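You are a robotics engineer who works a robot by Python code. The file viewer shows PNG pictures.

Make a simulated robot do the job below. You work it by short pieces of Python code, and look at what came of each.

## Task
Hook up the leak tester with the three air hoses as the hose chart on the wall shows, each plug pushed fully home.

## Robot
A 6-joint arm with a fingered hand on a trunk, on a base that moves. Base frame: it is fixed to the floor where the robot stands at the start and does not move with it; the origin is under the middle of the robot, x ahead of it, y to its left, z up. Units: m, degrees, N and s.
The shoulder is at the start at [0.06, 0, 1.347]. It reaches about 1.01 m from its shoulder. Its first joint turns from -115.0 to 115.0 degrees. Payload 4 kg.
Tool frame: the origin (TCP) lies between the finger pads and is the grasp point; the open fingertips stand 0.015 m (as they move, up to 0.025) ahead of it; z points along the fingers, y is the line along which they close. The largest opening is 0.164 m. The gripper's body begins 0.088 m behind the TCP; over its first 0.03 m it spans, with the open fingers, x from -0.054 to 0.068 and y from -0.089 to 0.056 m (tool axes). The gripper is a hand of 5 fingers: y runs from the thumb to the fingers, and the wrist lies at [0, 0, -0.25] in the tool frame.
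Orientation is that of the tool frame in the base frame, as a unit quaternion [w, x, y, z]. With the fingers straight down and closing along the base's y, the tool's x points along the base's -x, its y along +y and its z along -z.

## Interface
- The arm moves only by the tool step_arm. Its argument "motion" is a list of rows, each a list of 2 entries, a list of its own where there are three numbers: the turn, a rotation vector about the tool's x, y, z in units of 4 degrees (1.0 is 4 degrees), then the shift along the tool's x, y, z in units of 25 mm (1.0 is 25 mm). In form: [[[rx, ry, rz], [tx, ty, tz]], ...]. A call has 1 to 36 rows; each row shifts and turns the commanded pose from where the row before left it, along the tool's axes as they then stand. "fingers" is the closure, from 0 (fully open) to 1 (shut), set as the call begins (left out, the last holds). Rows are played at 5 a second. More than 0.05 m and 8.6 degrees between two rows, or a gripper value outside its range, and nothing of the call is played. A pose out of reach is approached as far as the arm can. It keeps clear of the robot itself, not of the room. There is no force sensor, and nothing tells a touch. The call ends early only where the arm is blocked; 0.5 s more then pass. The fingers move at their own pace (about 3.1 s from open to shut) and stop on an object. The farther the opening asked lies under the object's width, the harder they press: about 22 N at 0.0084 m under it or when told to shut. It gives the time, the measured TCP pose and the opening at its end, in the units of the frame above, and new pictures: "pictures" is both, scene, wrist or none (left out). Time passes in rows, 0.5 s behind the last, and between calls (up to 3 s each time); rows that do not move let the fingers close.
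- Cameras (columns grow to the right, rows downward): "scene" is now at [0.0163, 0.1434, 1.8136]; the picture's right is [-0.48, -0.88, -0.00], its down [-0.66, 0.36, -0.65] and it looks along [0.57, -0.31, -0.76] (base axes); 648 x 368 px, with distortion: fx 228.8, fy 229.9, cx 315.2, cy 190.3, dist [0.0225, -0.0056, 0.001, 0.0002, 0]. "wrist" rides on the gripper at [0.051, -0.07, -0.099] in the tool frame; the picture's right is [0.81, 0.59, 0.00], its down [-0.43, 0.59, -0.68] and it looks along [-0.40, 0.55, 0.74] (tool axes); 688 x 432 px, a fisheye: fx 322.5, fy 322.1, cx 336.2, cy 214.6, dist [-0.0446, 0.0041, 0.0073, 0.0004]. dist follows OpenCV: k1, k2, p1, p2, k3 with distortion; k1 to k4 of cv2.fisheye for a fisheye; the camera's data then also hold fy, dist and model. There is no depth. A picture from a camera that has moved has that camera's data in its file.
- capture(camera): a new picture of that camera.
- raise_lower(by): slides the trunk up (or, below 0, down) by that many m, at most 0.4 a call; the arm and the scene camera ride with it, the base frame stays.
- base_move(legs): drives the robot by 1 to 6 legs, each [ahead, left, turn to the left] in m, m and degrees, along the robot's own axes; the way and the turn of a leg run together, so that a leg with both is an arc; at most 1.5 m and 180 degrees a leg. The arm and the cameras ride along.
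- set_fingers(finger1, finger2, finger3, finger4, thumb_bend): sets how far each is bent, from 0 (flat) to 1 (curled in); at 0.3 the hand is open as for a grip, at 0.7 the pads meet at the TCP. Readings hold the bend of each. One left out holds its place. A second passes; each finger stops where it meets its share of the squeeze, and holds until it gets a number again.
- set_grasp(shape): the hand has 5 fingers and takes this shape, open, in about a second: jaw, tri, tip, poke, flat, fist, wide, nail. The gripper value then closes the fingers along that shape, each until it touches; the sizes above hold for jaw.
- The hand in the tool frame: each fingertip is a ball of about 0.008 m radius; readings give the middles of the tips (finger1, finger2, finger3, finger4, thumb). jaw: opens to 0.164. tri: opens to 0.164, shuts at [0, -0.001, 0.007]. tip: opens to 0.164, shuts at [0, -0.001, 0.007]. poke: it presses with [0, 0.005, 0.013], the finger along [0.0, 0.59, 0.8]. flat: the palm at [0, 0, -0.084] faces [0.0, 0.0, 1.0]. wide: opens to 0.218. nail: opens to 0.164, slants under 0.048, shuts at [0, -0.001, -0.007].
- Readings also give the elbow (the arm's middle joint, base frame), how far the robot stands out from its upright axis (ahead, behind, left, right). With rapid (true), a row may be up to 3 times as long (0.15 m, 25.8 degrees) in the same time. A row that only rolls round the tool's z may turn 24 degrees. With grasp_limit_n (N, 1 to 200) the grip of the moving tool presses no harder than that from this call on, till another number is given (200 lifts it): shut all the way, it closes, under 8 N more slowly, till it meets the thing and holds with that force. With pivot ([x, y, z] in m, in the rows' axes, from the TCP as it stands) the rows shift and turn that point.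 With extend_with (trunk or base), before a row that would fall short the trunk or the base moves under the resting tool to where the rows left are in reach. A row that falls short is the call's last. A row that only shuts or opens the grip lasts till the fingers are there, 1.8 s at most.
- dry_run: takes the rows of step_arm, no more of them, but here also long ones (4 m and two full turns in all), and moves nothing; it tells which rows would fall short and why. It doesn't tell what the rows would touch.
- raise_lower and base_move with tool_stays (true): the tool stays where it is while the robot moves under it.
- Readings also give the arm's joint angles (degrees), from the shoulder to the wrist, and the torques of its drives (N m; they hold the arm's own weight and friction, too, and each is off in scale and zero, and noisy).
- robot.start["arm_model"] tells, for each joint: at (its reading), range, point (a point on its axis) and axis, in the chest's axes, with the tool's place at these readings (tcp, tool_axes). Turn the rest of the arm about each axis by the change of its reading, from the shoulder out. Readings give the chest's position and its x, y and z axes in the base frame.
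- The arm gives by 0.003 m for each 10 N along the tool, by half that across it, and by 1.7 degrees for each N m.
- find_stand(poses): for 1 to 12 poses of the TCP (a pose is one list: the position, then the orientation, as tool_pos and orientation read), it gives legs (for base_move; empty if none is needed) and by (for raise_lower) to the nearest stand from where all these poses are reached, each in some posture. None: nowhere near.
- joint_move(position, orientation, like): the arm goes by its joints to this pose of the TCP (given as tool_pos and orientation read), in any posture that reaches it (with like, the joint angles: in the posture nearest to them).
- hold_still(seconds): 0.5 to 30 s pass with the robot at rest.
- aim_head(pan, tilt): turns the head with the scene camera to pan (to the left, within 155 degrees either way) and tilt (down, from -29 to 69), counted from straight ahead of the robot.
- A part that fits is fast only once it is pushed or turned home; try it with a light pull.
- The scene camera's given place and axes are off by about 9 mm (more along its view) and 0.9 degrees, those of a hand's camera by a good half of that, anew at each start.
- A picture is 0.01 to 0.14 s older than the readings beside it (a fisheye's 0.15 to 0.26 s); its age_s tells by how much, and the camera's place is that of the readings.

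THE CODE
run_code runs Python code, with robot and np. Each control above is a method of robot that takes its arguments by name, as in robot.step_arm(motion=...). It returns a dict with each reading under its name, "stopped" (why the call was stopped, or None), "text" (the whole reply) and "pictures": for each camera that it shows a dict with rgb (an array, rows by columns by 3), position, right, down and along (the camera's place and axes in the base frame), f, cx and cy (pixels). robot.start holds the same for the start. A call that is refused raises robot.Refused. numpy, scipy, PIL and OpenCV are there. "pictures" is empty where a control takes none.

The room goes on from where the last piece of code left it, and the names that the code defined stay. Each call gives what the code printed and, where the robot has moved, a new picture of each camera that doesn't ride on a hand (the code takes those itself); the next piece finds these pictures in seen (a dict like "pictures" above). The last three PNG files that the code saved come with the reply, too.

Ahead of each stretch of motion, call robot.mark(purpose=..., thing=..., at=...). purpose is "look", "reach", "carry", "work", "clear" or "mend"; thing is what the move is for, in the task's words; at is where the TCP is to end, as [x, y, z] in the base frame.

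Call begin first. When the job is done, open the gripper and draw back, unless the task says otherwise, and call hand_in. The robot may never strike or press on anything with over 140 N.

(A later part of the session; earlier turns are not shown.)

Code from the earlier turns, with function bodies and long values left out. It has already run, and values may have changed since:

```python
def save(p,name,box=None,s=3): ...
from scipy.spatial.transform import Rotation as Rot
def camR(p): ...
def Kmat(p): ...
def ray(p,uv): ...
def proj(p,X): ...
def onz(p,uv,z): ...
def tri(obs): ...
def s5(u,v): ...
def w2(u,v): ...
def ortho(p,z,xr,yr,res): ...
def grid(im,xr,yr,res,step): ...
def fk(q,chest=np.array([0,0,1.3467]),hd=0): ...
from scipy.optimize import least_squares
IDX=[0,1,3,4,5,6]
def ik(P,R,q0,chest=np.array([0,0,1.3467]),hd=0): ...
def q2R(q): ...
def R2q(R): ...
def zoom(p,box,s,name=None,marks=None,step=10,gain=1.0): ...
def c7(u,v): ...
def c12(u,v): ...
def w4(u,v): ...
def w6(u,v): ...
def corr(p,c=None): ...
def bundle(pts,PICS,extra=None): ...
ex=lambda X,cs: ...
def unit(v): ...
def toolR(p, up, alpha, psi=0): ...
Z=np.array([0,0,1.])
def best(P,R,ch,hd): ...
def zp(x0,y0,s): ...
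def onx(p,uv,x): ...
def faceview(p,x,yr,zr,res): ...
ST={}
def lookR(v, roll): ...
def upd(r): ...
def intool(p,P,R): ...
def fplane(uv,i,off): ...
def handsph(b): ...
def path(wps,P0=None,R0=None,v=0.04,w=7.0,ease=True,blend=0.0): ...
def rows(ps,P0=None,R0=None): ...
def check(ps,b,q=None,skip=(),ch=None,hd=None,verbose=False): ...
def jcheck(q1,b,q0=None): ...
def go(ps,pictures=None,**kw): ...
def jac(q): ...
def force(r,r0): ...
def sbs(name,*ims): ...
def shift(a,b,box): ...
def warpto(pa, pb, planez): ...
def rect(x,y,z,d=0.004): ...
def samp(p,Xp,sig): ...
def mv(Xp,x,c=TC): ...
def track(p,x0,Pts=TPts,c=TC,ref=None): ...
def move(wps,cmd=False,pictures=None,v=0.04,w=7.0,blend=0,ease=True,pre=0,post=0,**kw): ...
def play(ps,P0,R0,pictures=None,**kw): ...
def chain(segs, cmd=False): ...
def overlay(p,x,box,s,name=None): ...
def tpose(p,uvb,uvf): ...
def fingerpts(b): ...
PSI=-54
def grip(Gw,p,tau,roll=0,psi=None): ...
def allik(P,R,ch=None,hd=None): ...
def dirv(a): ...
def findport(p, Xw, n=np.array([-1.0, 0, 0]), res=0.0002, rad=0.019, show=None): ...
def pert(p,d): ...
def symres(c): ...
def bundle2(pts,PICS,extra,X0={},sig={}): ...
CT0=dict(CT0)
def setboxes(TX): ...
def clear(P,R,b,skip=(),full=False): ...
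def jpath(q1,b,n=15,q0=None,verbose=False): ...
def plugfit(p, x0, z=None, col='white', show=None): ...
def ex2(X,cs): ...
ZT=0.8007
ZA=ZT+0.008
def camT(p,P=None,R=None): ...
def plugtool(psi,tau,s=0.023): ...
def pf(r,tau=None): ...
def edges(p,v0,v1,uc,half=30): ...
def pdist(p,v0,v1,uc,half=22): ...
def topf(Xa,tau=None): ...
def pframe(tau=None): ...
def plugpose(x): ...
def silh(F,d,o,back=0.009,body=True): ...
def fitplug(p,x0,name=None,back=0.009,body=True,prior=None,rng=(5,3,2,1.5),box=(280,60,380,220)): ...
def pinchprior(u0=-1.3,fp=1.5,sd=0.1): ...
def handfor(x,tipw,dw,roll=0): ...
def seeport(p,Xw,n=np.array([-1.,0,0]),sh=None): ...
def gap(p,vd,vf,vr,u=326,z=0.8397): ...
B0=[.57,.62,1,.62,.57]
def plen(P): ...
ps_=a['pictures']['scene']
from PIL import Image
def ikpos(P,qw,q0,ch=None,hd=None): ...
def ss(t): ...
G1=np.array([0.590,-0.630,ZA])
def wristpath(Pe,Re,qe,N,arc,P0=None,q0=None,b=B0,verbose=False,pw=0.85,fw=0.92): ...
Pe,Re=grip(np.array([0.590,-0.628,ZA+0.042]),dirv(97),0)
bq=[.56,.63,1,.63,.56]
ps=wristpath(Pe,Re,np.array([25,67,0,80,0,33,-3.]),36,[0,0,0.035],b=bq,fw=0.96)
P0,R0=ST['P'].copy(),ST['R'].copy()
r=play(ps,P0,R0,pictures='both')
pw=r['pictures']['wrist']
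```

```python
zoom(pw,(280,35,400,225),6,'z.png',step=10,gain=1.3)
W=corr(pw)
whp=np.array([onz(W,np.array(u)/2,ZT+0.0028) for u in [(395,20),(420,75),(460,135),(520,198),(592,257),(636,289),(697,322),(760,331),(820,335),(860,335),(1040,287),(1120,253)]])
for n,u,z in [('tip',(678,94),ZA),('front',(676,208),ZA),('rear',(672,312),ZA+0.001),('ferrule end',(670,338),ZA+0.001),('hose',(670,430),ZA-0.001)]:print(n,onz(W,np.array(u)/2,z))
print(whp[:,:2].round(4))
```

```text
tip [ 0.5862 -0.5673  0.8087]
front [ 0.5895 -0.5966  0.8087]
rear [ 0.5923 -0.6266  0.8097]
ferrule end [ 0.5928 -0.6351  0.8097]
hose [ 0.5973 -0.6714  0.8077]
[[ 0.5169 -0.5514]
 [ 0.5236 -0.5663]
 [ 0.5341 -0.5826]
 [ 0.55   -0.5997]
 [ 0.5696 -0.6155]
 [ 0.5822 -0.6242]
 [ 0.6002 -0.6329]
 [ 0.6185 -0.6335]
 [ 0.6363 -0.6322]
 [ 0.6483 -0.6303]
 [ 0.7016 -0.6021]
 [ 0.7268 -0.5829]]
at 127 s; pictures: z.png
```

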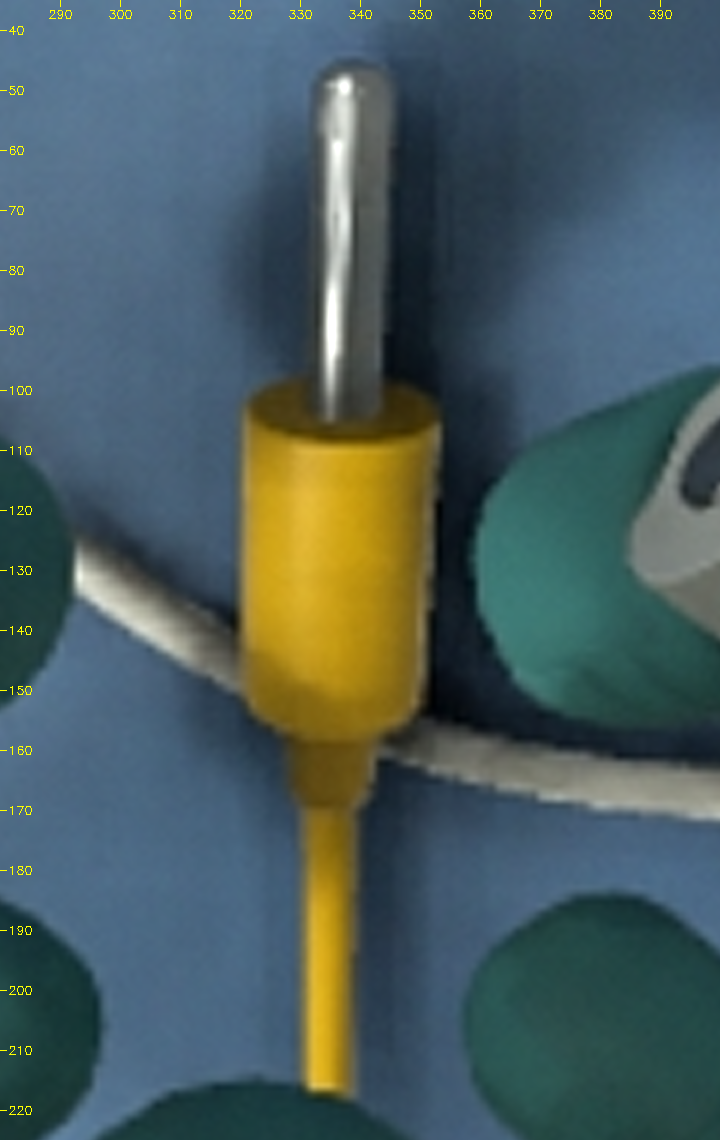

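```python
def fresh():
    p=robot.capture(camera='wrist')['pictures']['wrist']
    R=np.array([p[k] for k in('right','down','along')]).T@np.array([CT0[k] for k in('right','down','along')])
    R=Rot.from_matrix(R).as_matrix();P=np.array(p['position'])-R@CT0['position'];return p,P,R
p,P_,R_=fresh();print(P_,ST['P'],np.degrees(Rot.from_matrix(R_@ST['R'].T).as_rotvec()))
E=np.array([np.cos(np.radians(PSI)),np.sin(np.radians(PSI)),0])
def toplug(Fw,dw,P=None,R=None):
    P=ST['P'] if P is None else P;R=ST['R'] if R is None else R
    G,M=pframe();f=M.T@(R.T@(np.array(Fw)-P)-G)*1000;d=M.T@(R.T@unit(dw));return [*f,np.degrees(np.arctan2(d[1],d[0])),np.degrees(np.arcsin(d[2]))]
def fromplug(x,P=None,R=None):
    P=ST['P'] if P is None else P;R=ST['R'] if R is None else R
    F,d=plugpose(x);return P+R@F,R@d
def ontable(zf=ZA,pitch=0,sd=0.3):
    def pr(x):
        F,d=fromplug(x);return np.array([(F[2]-zf)*1000/sd,(np.degrees(np.arcsin(d[2]))-pitch)/1.0])
    return pr
x0=toplug([0.5895,-0.5966,ZA],dirv(95.7))
x,_=fitplug(p,x0,'z.png',prior=ontable(ZA,-2.5),box=(290,35,390,185),back=0.0)
F1,d1=fromplug(x);print(F1,d1,np.degrees(np.arctan2(d1[1],d1[0])))
W=corr(ps_)
for u in [(465,237),(476,292),(459,339)]:print(onz(W,u,0))
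```

```text
[ 0.5877 -0.6227  0.8542] [ 0.5878 -0.6232  0.8547] [-0.052   0.1143 -0.1416]
plug f,l,u,yaw,pitch [49.7  4.6 -8.4  2.1 39.7] sd [0.2 0.  0.4 0.3 1.2] tip [72.8  5.5 10.8] rms 1.9
[ 0.5892 -0.5971  0.8079] [-0.0901  0.9945 -0.0535] 95.17514731156174
[ 0.179  -1.4625  0.    ]
[-0.0988 -1.1401  0.    ]
[-0.1838 -0.7954  0.    ]
at 127 s; pictures: z.png
```

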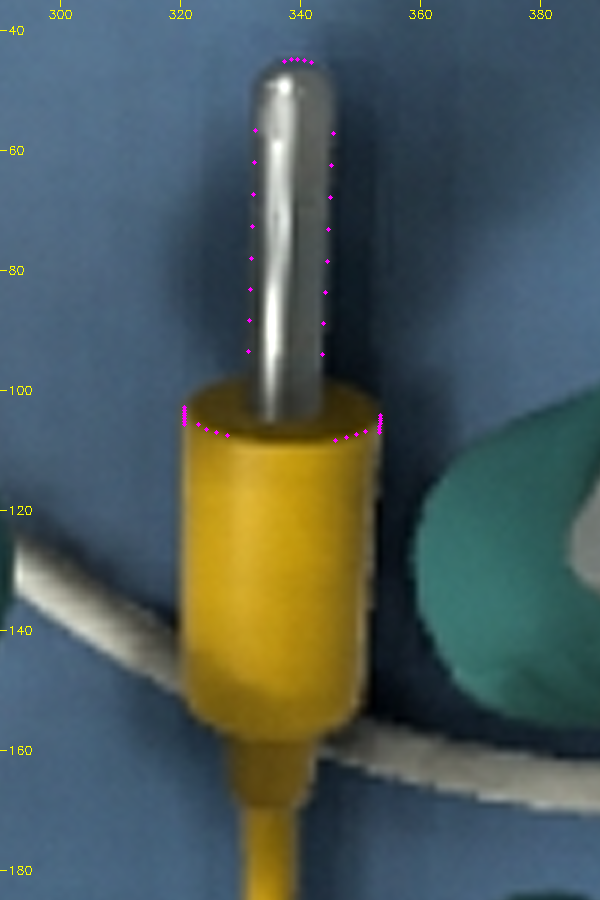

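```python
def grip4(Gf,dw,tau,roll=0):
    _,R=grip(np.zeros(3),dw,tau,roll);return np.array(Gf)-R@(0.022*E+0.007*Z),R
dY=dirv(95.2);Gf=np.array([F1[0],F1[1],ZT+0.0095])-0.0105*dY
Pg,Rg=grip4(Gf,dY,-12);print(Pg,clear(Pg,Rg,[.585,.65,1,.65,.585],full=True),ik(Pg,Rg,ST['q'],ST['ch'],ST['hd']))
robot.mark(purpose='mend',thing='fallen yellow plug',at=Pg.tolist())
r=upd(robot.set_fingers(finger1=.58,finger2=.65,finger4=.65,thumb_bend=.58));r0=r
r=move([(Pg+[0,0,0.016],Rg),(Pg+[0,0,0.002],Rg)],v=0.007,w=3,post=1,pictures='wrist',grasp_limit_n=12)
pw=r['pictures']['wrist'];zoom(pw,(240,30,420,250),5,'z.png',step=20,gain=1.3)
print(force(r,r0));print((ST['R']@np.array(r['fingertips']).T).T+ST['P'])
```

```text
[ 0.592  -0.6276  0.8216] {'table': (0.0005, 'f1')} (array([ 21.3419,  63.1002,   0.    ,  89.4121, -22.7162,  19.4468,  23.1924]), np.float64(2.0620763391519e-13))
t 130.0 stop None P [ 0.5931 -0.6255  0.8247] err mm [1.1 2.1 1.1] deg [0.3 0.2 0.4] q [ 21.3  62.5   0.   89.7 -21.8  19.7  22. ] 
   tq [0.66, -26.01, -0.35, -6.2, -0.16, -0.12, -0.19] bend [0.57, 0.65, 1.0, 0.65, 0.57] w 0.0252
[-0.2 -1.  -1.7]
[[ 0.6107 -0.5974  0.8122]
 [ 0.6111 -0.6308  0.8193]
 [ 0.59   -0.5959  0.8659]
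 [ 0.5763 -0.6341  0.8189]
 [ 0.571  -0.602   0.8125]]
at 130 s; pictures: scene, z.png
```

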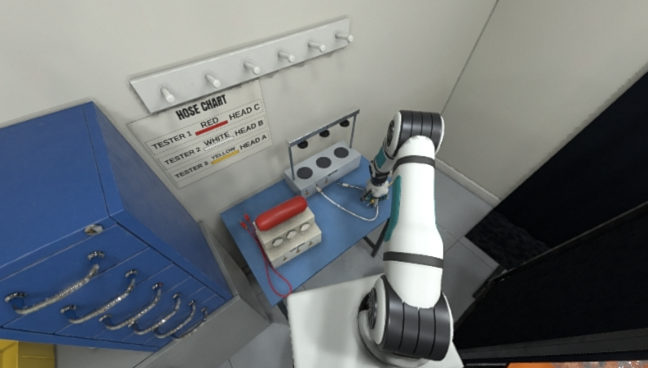

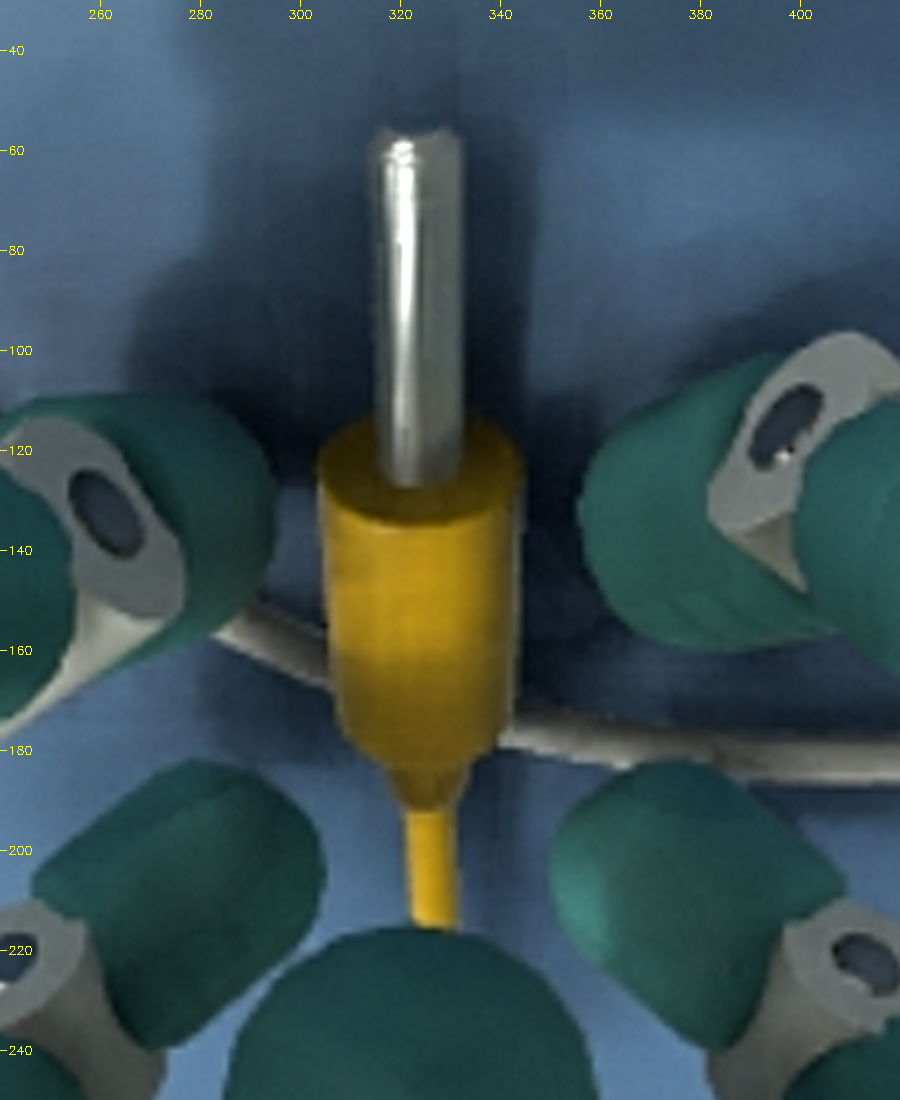

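```python
r=move([(Pg+[0.0001,0.0005,0.0002],Rg)],v=0.002,w=2)
print(force(r,r0))
r=upd(robot.set_fingers(finger1=.64,thumb_bend=.64))
print(r['bend'],force(r,r0));print((ST['R']@np.array(r['fingertips']).T).T+ST['P'])
p,P_,R_=fresh();zoom(p,(240,30,420,250),5,'z.png',step=20,gain=1.3)
```

```text
t 130.9 stop None P [ 0.5917 -0.628   0.8209] err mm [-0.4 -0.9 -0.9] deg [ 0.  -0.2 -0.1] q [ 21.5  62.9   0.   89.6 -22.3  19.1  22.9] 
   tq [0.53, -24.97, -0.36, -6.24, -0.19, -0.09, -0.13] bend [0.57, 0.65, 1.0, 0.65, 0.57] w 0.0248
[ 0.2 -1.3 -3.3]
[0.59, 0.64, 1.0, 0.65, 0.65] [ 0.  -0.7 -2.9]
[[ 0.6086 -0.603   0.8097]
 [ 0.6097 -0.6335  0.8157]
 [ 0.5886 -0.5983  0.8621]
 [ 0.5748 -0.6366  0.8152]
 [ 0.5822 -0.6181  0.8133]]
at 132 s; pictures: scene, z.png
```

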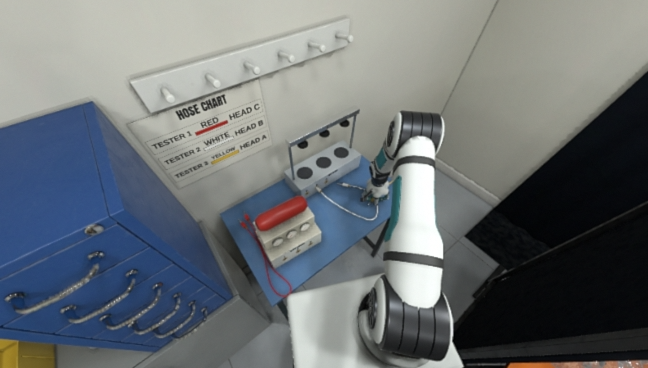

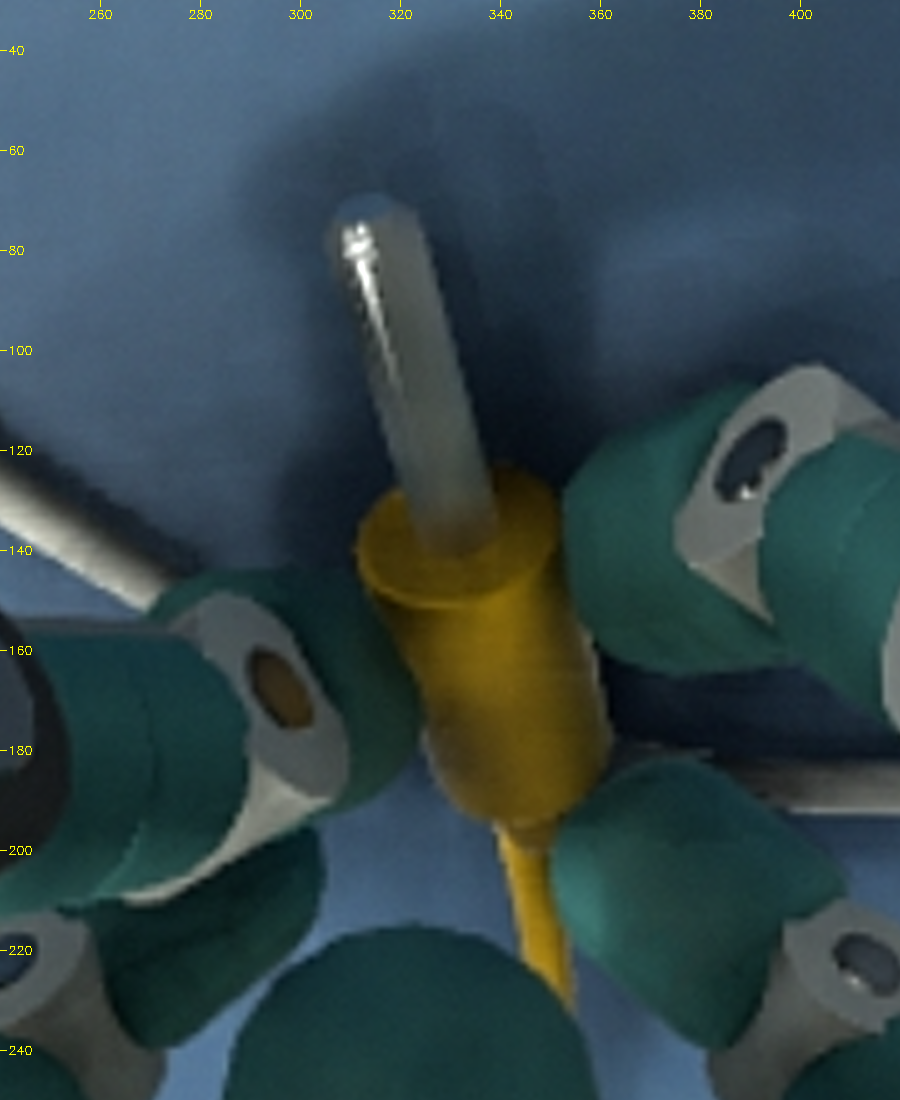

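```python
x0=toplug([0.593,-0.604,ZA+0.008],dirv(105)+[0,0,0.25])
x,_=fitplug(p,x0,'z.png',box=(290,55,390,215),back=0.0,rng=(8,5,3,2,1.5))
F,d=fromplug(x);print(F,d,np.degrees(np.arctan2(d[1],d[0])),np.degrees(np.arcsin(d[2])))
T=(ST['R']@np.array(r['fingertips']).T).T+ST['P']
l=unit(np.cross(d,Z));u=np.cross(l,d)
print(((T-(F-0.028*d))@np.array([d,l,u]).T*1000).round(1))
Image.fromarray(p['rgb']).resize((1376,864),Image.LANCZOS).save('w.png')
```

```text
plug f,l,u,yaw,pitch [ 18.7   6.2   1.3 -22.6  36.3] sd [0.5 0.2 0.7 0.6 5.2] tip [41.  -3.1 19. ] rms 1.2
[ 0.5974 -0.6222  0.8008] [-0.3884  0.8805 -0.2716] 113.80289639658109 -15.762039025877794
[[ 38.1  18.   12.1]
 [  9.2   6.6  10.1]
 [ 35.8   1.6  65.8]
 [ 20.2 -26.5  12.7]
 [ 34.1 -12.3  14.6]]
at 132 s; pictures: z.png, w.png
```

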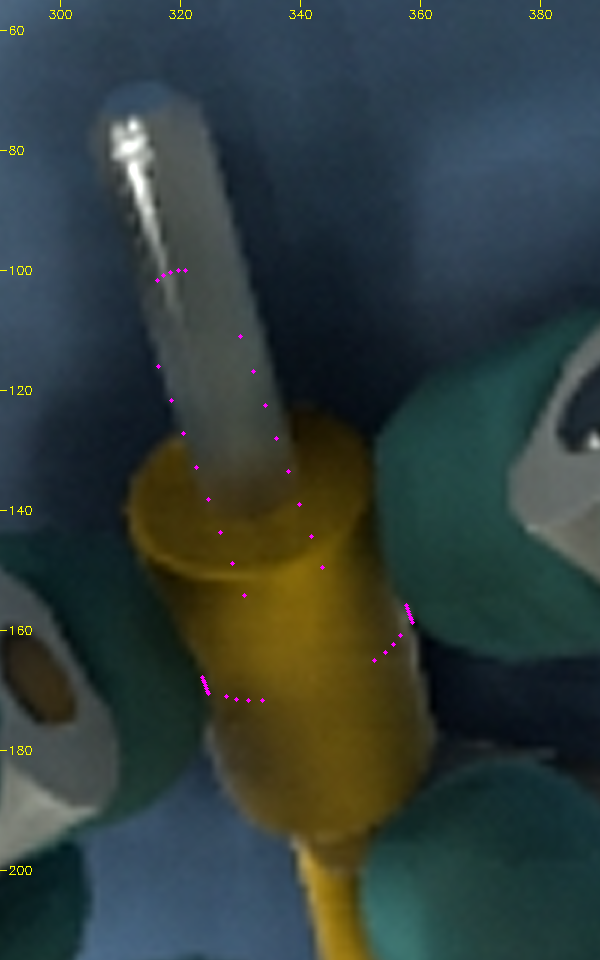

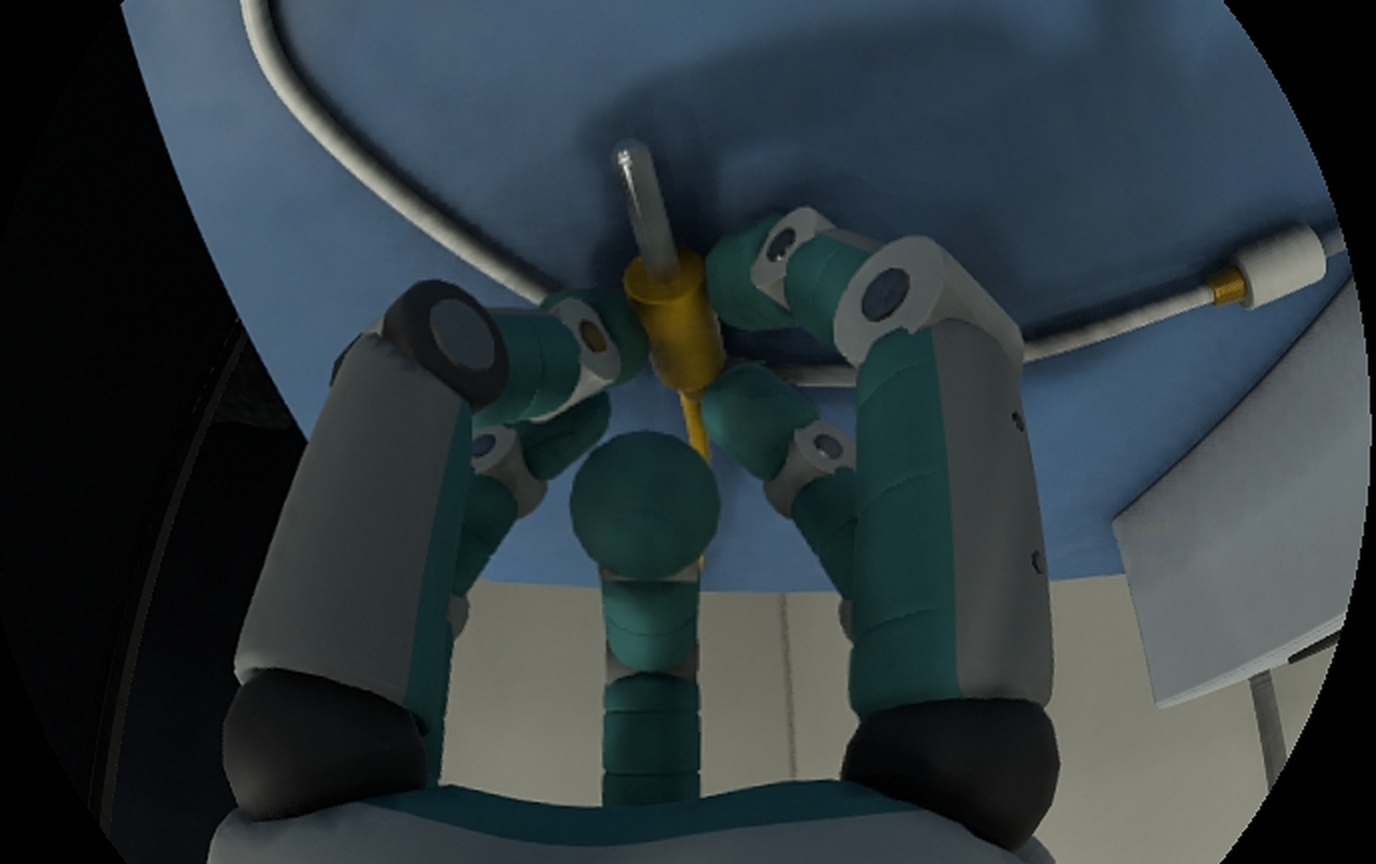

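```python
C=corr(CT0)
def outline(x,s,rad,n=40):
    F,d=plugpose(x);a=unit(np.cross(d,[0,0,1.]));b=np.cross(d,a);t=np.arange(n)*2*np.pi/n
    return proj(C,F+d*s+rad*(np.cos(t)[:,None]*a+np.sin(t)[:,None]*b))
from scipy.spatial import cKDTree
obs={(0,0.008):[(311.3,140),(314,146.5),(320,150),(329,151.3),(340,149.5),(348,144),(351.5,135),(347,126),(340,123),(317,129.5),(313,134)],(-0.028,0.008):[(326,182),(332,189.5),(342,194.5),(350,192),(359,184.5)]}
def f(x):
    o=[]
    for (s,rad),U in obs.items():o+=list(cKDTree(outline(x,s,rad,400)).query(U)[0])
    F,d=plugpose(x);o+=list((proj(C,F+d*0.027).ravel()-[314.8,78.5]))
    return o
best=min((least_squares(f,toplug([0.593,-0.604,ZA+h],dirv(105)+[0,0,pz])) for h in(0.003,0.01) for pz in(0,.3,.6)),key=lambda s:s.cost);x=best.x;print(x,best.cost)
F,d=fromplug(x);print(F,d,np.degrees(np.arctan2(d[1],d[0])),np.degrees(np.arcsin(d[2])),'rear',F-0.028*d)
l=unit(np.cross(d,Z));u=np.cross(l,d)
print(((T-(F-0.028*d))@np.array([d,l,u]).T*1000).round(1))
zoom(p,(290,55,390,235),6,'z.png',marks=np.vstack([outline(x,0,.008),outline(x,-.028,.008),outline(x,.027,.003,12),outline(x,-.038,.004,12)]),gain=1.5)
```

```text
[ 25.3615   2.2178  21.6961 -20.7398  56.3911] 4.686593904862466
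[ 0.5916 -0.6021  0.8071] [-0.2828  0.9577  0.0534] 106.45262929801625 3.059651405348632 rear [ 0.5996 -0.6289  0.8056]
[[ 22.5  16.    3. ]
 [ -6.8   8.4  10.5]
 [ 35.4  -1.9  54.7]
 [  0.1 -25.9   9.6]
 [ 15.7 -13.6   6.8]]
at 132 s; pictures: z.png
```

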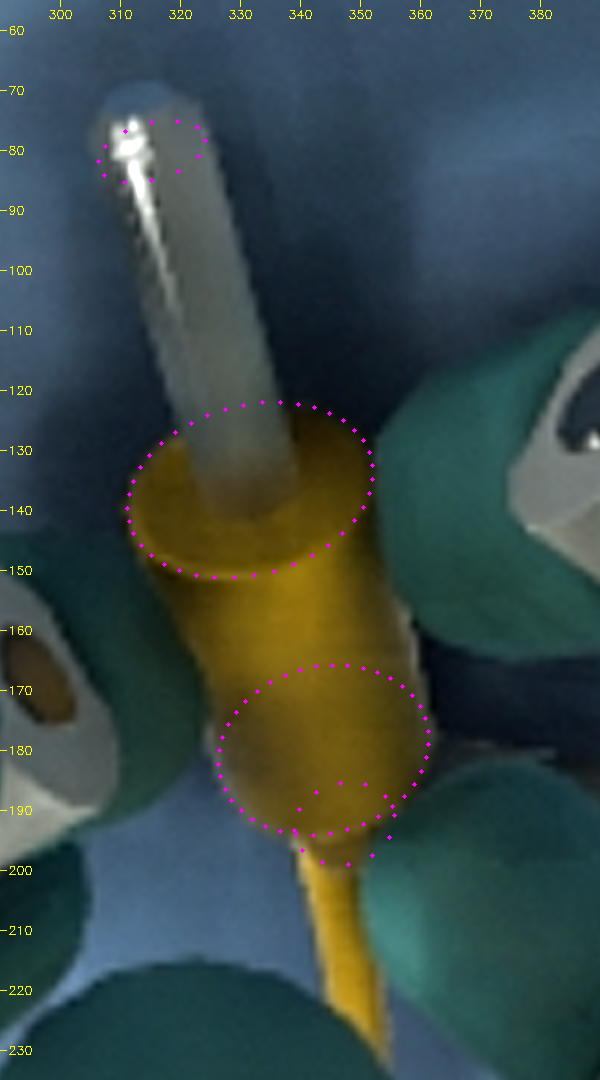

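```python
Gf_now=ST['P']+ST['R']@(0.022*E+0.007*Z);print(Gf_now)
Pa,Ra=grip4(Gf_now+[0,0.004,0.006],dY,-12)
Pb,Rb=grip4(Gf_now+[-0.002,0.035,0.007],dY,-9)
Pc_,Rc_=grip4(np.array([Gf_now[0]-0.003,Gf_now[1]+0.065,ZT+0.0125]),dY,0)
robot.mark(purpose='mend',thing='yellow plug: slide it off the white hose',at=Pc_.tolist())
ps,P0,R0=chain([([(Pa,Ra)],dict(v=0.003,ease=False)),([(Pb,Rb),(Pc_,Rc_)],dict(v=0.007,w=2.5))])
r=play(ps,P0,R0,pictures='wrist')
pw=r['pictures']['wrist'];zoom(pw,(220,20,440,260),4,'z.png',step=20,gain=1.3)
T=(ST['R']@np.array(r['fingertips']).T).T+ST['P'];print(T)
```

```text
[ 0.59   -0.6081  0.8096]
t 135.6 stop None P [ 0.5902 -0.565   0.8198] err mm [ 1.3  0.  -0.4] deg [-0.3 -0.2 -0.1] q [20.3 61.8  0.  91.4 -0.2 26.5  3.7] 
   tq [0.51, -25.61, -0.29, -5.57, 0.09, 0.1, -0.23] bend [0.59, 0.64, 1.0, 0.65, 0.64] w 0.0159
[[ 0.606  -0.5388  0.8123]
 [ 0.6081 -0.5692  0.8132]
 [ 0.5879 -0.5441  0.8661]
 [ 0.5732 -0.5722  0.8127]
 [ 0.5772 -0.5508  0.8125]]
at 136 s; pictures: scene, z.png
```

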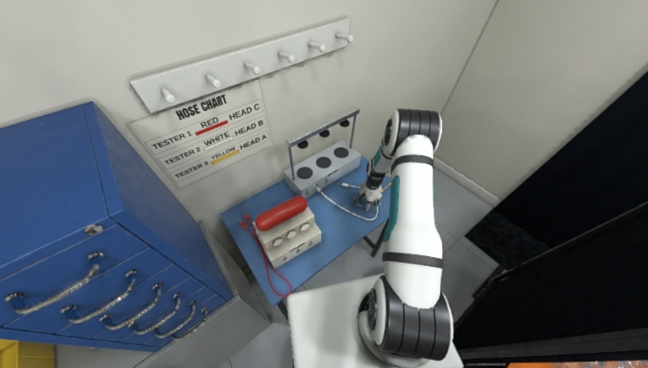

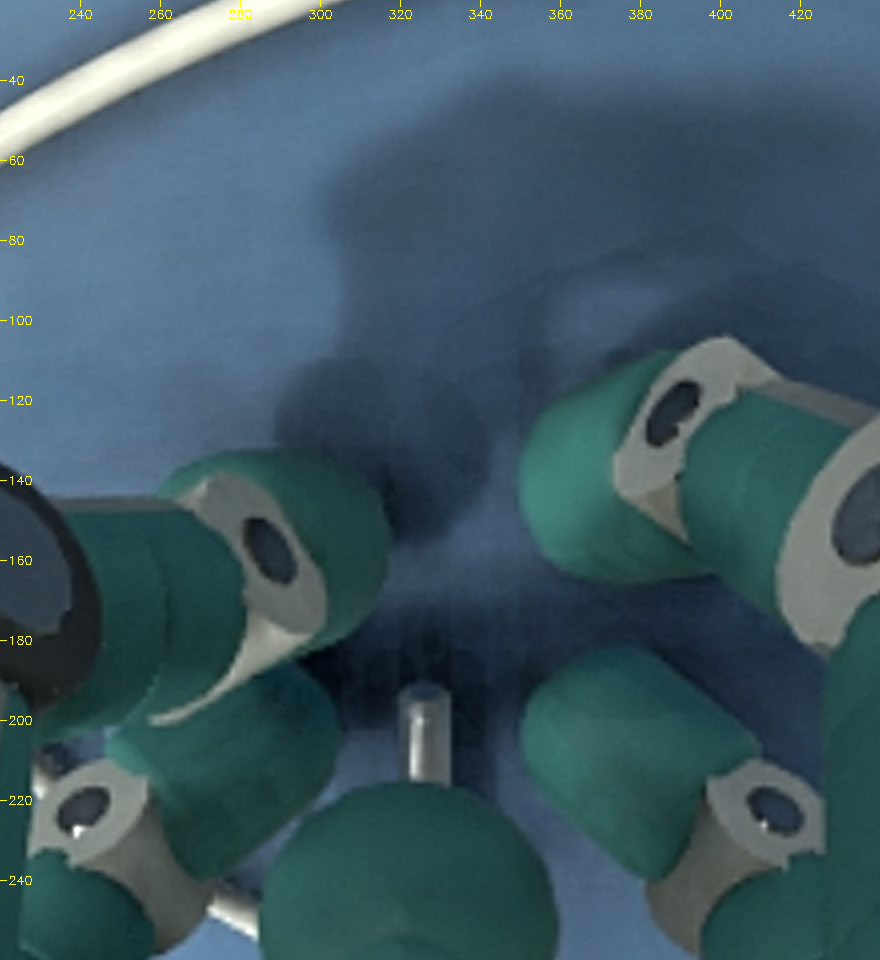

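```python
p,P_,R_=fresh();Image.fromarray(p['rgb']).resize((1376,864),Image.LANCZOS).save('w.png')
a=robot.capture(camera='scene');p1=a['pictures']['scene'];zoom(p1,(340,165,410,230),14,'s.png',step=10)
W=corr(p);print(onz(W,(326,193.5),ZA-0.001),onz(W,(327,214),ZA-0.001))
```

```text
[ 0.5895 -0.5684  0.8077] [ 0.5909 -0.5811  0.8077]
at 136 s; pictures: w.png, s.png
```

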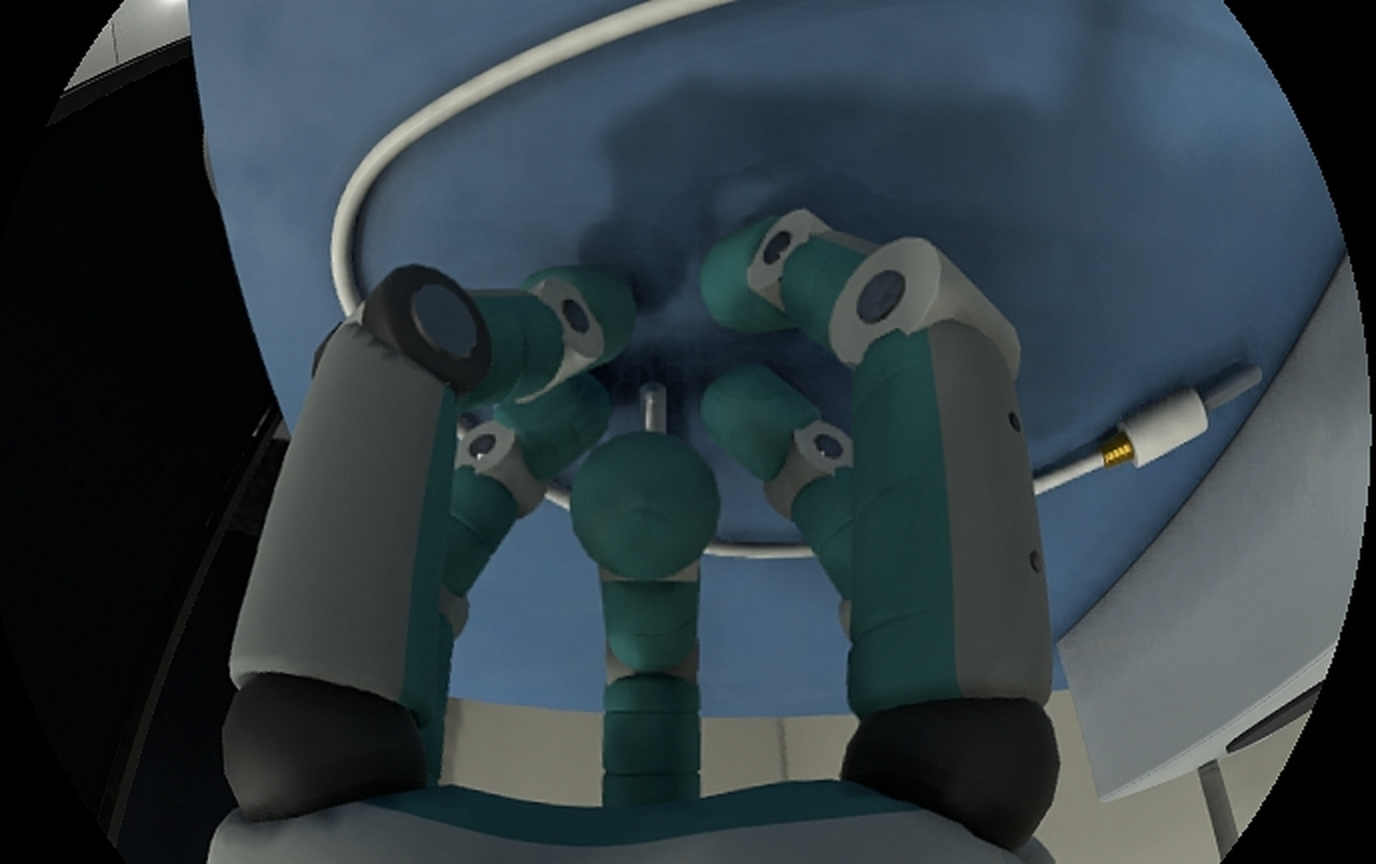

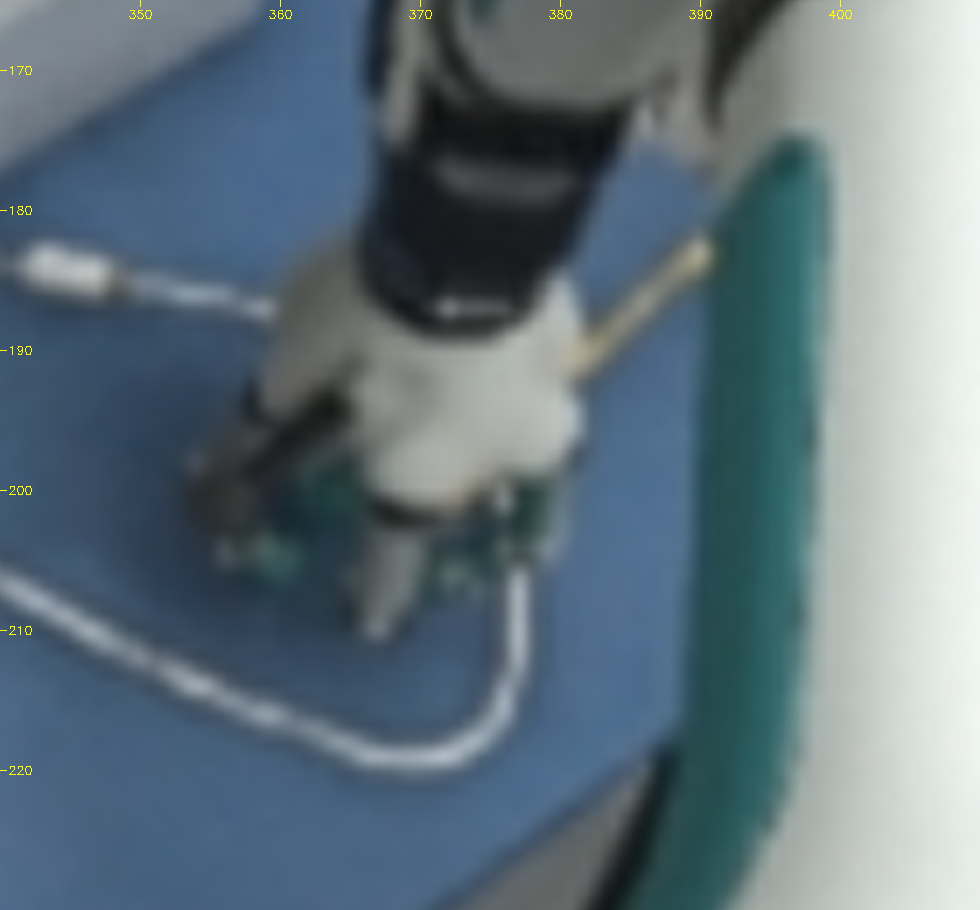

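```python
dY=dirv(96);tipw=np.array([0.5895,-0.5684,ZA]);Gw=tipw-0.038*dY+[0,0,0.0012]
Pg,Rg=grip(Gw,dY,0);print(Pg)
robot.mark(purpose='mend',thing='fallen yellow plug',at=Pg.tolist())
r=upd(robot.set_fingers(finger1=.575,finger2=.635,finger4=.635,thumb_bend=.575));r0=r
r=move([(Pg+0.015*dY+[0,0,0.001],Rg),(Pg,Rg)],v=0.007,w=3,post=1,pictures='wrist')
pw=r['pictures']['wrist'];zoom(pw,(240,60,420,260),5,'z.png',step=20,gain=1.5)
print(force(r,r0));print((ST['R']@np.array(r['fingertips']).T).T+ST['P'])
```

```text
[ 0.5929 -0.6011  0.8167]
t 138.8 stop None P [ 0.5933 -0.6039  0.8151] err mm [ 0.4 -2.8 -1.6] deg [-0.2  0.2  0.2] q [22.6 64.9  0.  84.4 -0.2 30.4  0.3] 
   tq [0.55, -26.62, -0.32, -6.16, -0.04, 0.02, -0.23] bend [0.57, 0.63, 1.0, 0.63, 0.57] w 0.0257
[-0.3 -0.5  1.9]
[[ 0.6101 -0.5738  0.8092]
 [ 0.6151 -0.608   0.808 ]
 [ 0.5909 -0.5831  0.8614]
 [ 0.5733 -0.6121  0.8083]
 [ 0.5695 -0.578   0.808 ]]
at 139 s; pictures: scene, z.png
```

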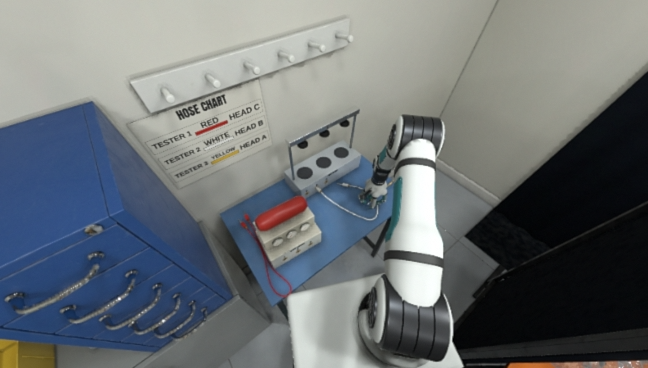

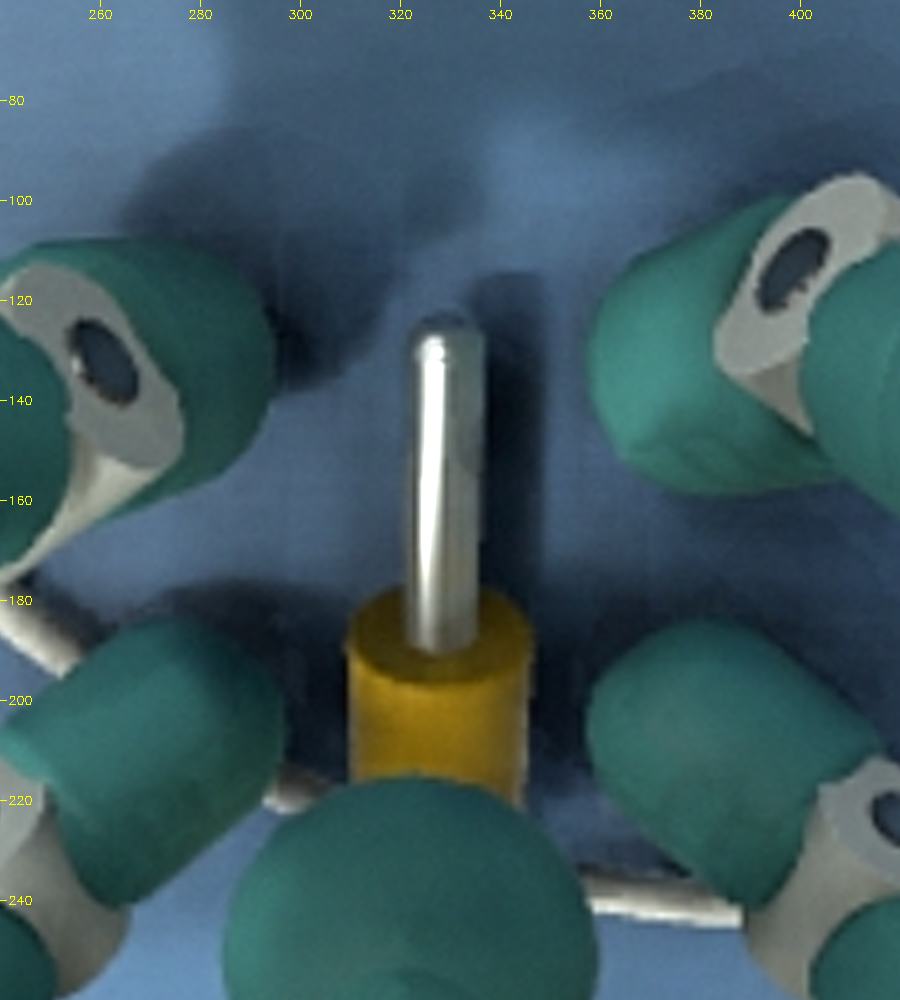

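```python
r=upd(robot.set_fingers(finger2=.686,finger4=.686));pf(r,0)
p,P_,R_=fresh();zoom(p,(240,60,420,260),5,'z.png',step=20,gain=1.5)
```

```text
bend [0.57, 0.66, 1.0, 0.66, 0.57] sep 29.7 | f,l,u mm: f2 [ 0.9 14.7 -1.2] f4 [  0.6 -15.   -1.8] f1 [33.2 20.   1.1] th [ 33.5 -20.9  -0.3]
at 140 s; pictures: scene, z.png
```

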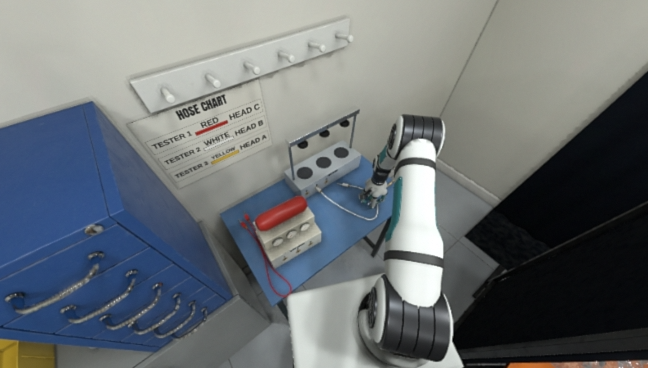

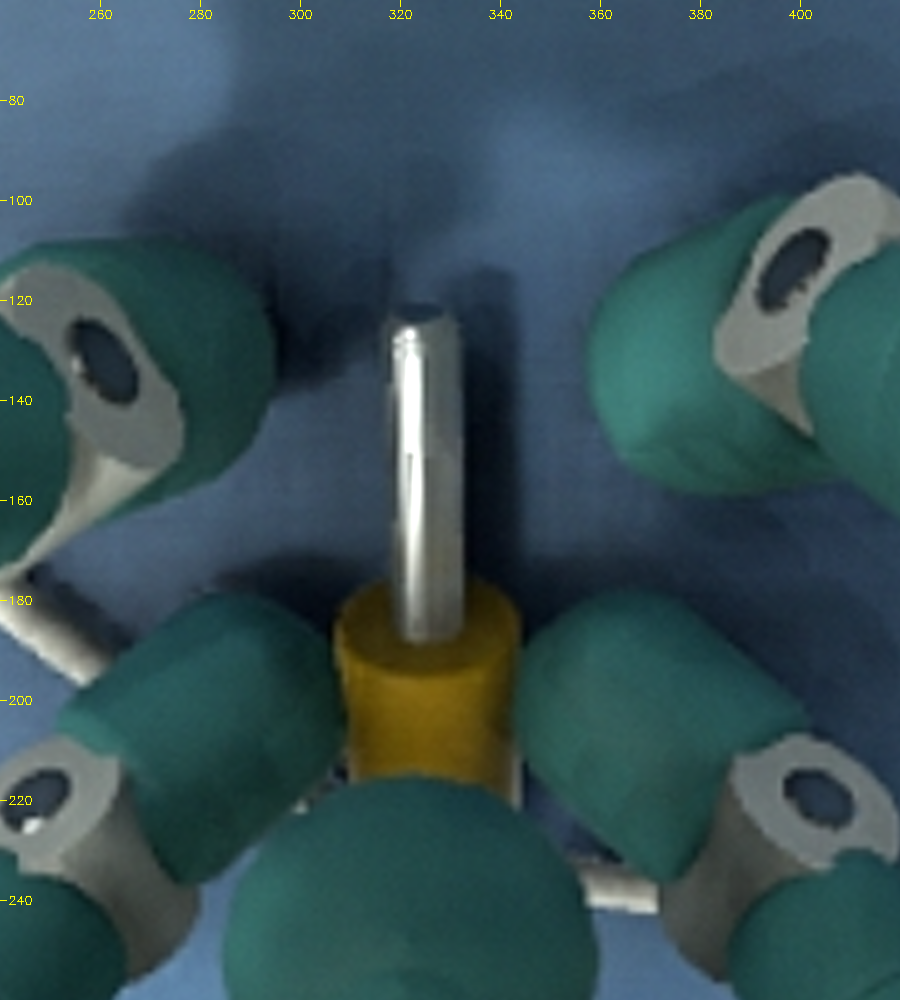

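```python
P0,R0=ST['P'].copy(),ST['R'].copy()
Pe=P0+[-0.002,0.078,0.002]
robot.mark(purpose='mend',thing='yellow plug: slide it off the white hose',at=Pe.tolist())
ps,P0,R0=chain([([(P0+[0,0.001,0.005],R0)],dict(v=0.0017,ease=False)),([(P0+[-0.001,0.02,0.007],R0),(P0+[-0.002,0.066,0.007],R0),(Pe+[0,0,0.001],R0)],dict(v=0.008))])
r=play(ps,P0,R0,pictures='wrist');pf(r,0)
pw=r['pictures']['wrist'];zoom(pw,(200,20,460,300),3.5,'z.png',step=20,gain=1.3)
print((ST['R']@np.array(r['fingertips']).T).T+ST['P'])
```

```text
t 143.4 stop None P [ 0.5909 -0.5241  0.8194] err mm [ 1.5  0.4 -0.7] deg [ 0.1  0.1 -0. ] q [17.  59.5  0.  97.2 -0.4 23.   6.2] 
   tq [0.03, -23.98, -0.38, -5.03, 0.15, 0.2, -0.23] bend [0.57, 0.66, 1.0, 0.65, 0.57] w 0.0257
bend [0.57, 0.66, 1.0, 0.65, 0.57] sep 28.2 | f,l,u mm: f2 [ 1.4 13.2 -0.4] f4 [  0.6 -15.   -1.8] f1 [33.2 20.   1.1] th [ 33.5 -20.9  -0.3]
[[ 0.6077 -0.494   0.8135]
 [ 0.6044 -0.5263  0.8122]
 [ 0.5885 -0.5033  0.8657]
 [ 0.5764 -0.5302  0.8109]
 [ 0.5671 -0.4982  0.8123]]
at 144 s; pictures: scene, z.png
```

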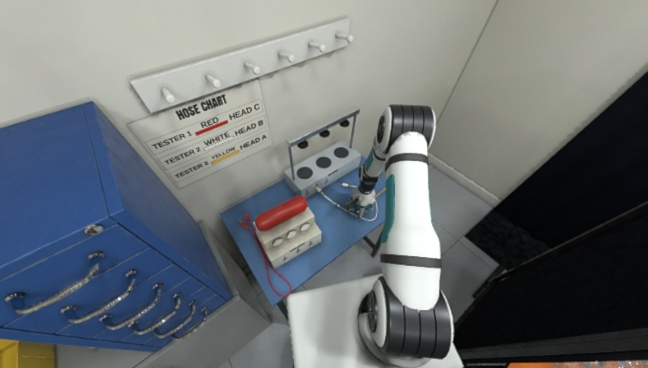

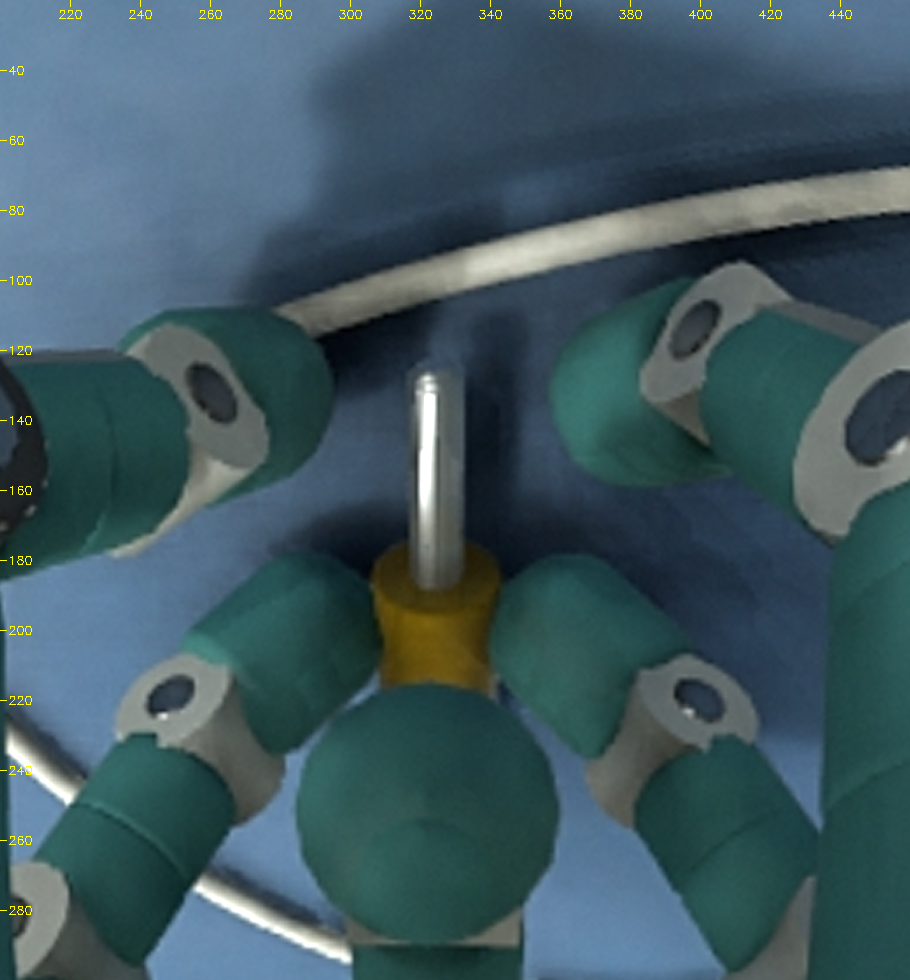

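```python
W=corr(pw);Fw=onz(W,(324.5,185.5),ZA+0.002);print('front',Fw)
P0,R0=ST['P'].copy(),ST['R'].copy()
Gw=np.array([Fw[0],Fw[1],ZA+0.0010])-0.0360*dirv(96.5)
Pg,Rg=grip(Gw,dirv(96.5),0);print(Pg,Pg-P0)
robot.mark(purpose='mend',thing='yellow plug: grip behind its shoulder',at=Pg.tolist())
r=move([(P0+[0,-0.001,-0.002],R0)],v=0.002)
r=upd(robot.set_fingers(finger2=.638,finger4=.638));r0=r
r=move([(Pg+[0,0.001,0.0005],Rg)],v=0.007,post=1,pictures='wrist')
pw=r['pictures']['wrist'];zoom(pw,(240,40,420,260),4.5,'z.png',step=20,gain=1.4)
print(force(r,r0));print((ST['R']@np.array(r['fingertips']).T).T+ST['P'])
```

```text
front [ 0.5877 -0.5199  0.8107]
[ 0.5912 -0.5506  0.8165] [ 0.0003 -0.0265 -0.0029]
t 144.3 stop None P [ 0.5912 -0.524   0.8186] err mm [0.3 1.1 1.2] deg [ 0. -0.  0.] q [17.  59.8  0.  96.9 -0.3 23.1  6. ] 
   tq [0.23, -24.02, -0.46, -5.21, 0.13, 0.23, -0.21] bend [0.57, 0.66, 1.0, 0.65, 0.57] w 0.0257
t 147.3 stop None P [ 0.5905 -0.5507  0.8169] err mm [-0.7 -1.1 -0.1] deg [-0.1  0.1 -0. ] q [19.2 61.6  0.  92.9 -0.3 25.5  3.2] 
   tq [-0.17, -25.27, -0.38, -5.2, -0.06, 0.04, -0.14] bend [0.57, 0.63, 1.0, 0.63, 0.57] w 0.0257
[0.4 0.4 1.1]
[[ 0.6072 -0.5205  0.8111]
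 [ 0.6121 -0.5544  0.811 ]
 [ 0.5879 -0.5299  0.8632]
 [ 0.5697 -0.5609  0.8097]
 [ 0.5666 -0.5249  0.8098]]
at 147 s; pictures: scene, z.png
```

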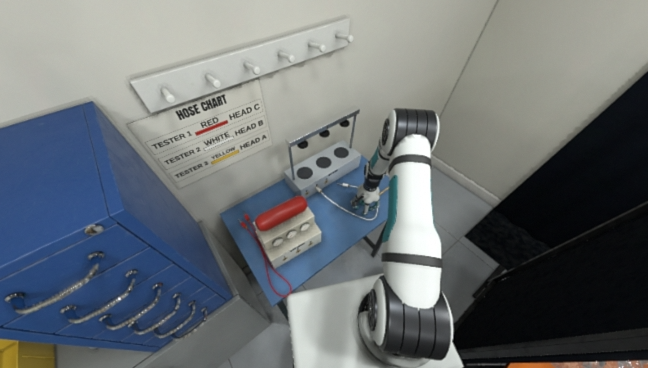

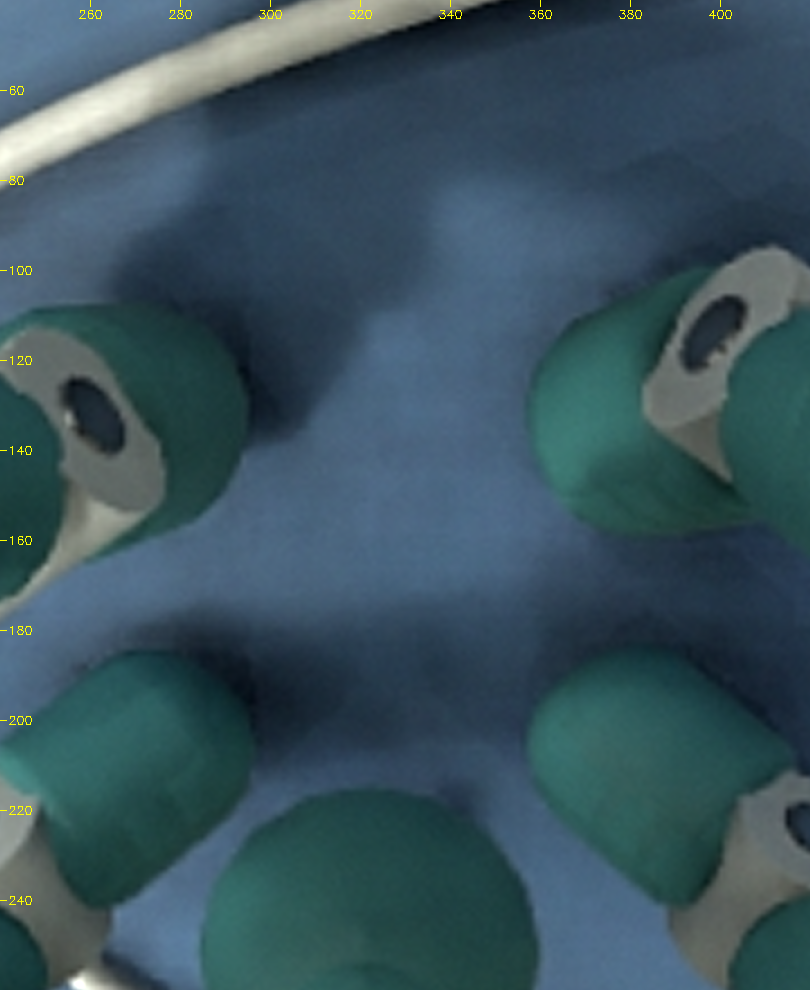

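```python
p,P_,R_=fresh();Image.fromarray(p['rgb']).resize((1376,864),Image.LANCZOS).save('w.png')
a=robot.capture(camera='scene');p1=a['pictures']['scene'];zoom(p1,(330,150,440,240),10,'s.png',step=10)
```

```text
at 148 s; pictures: w.png, s.png
```

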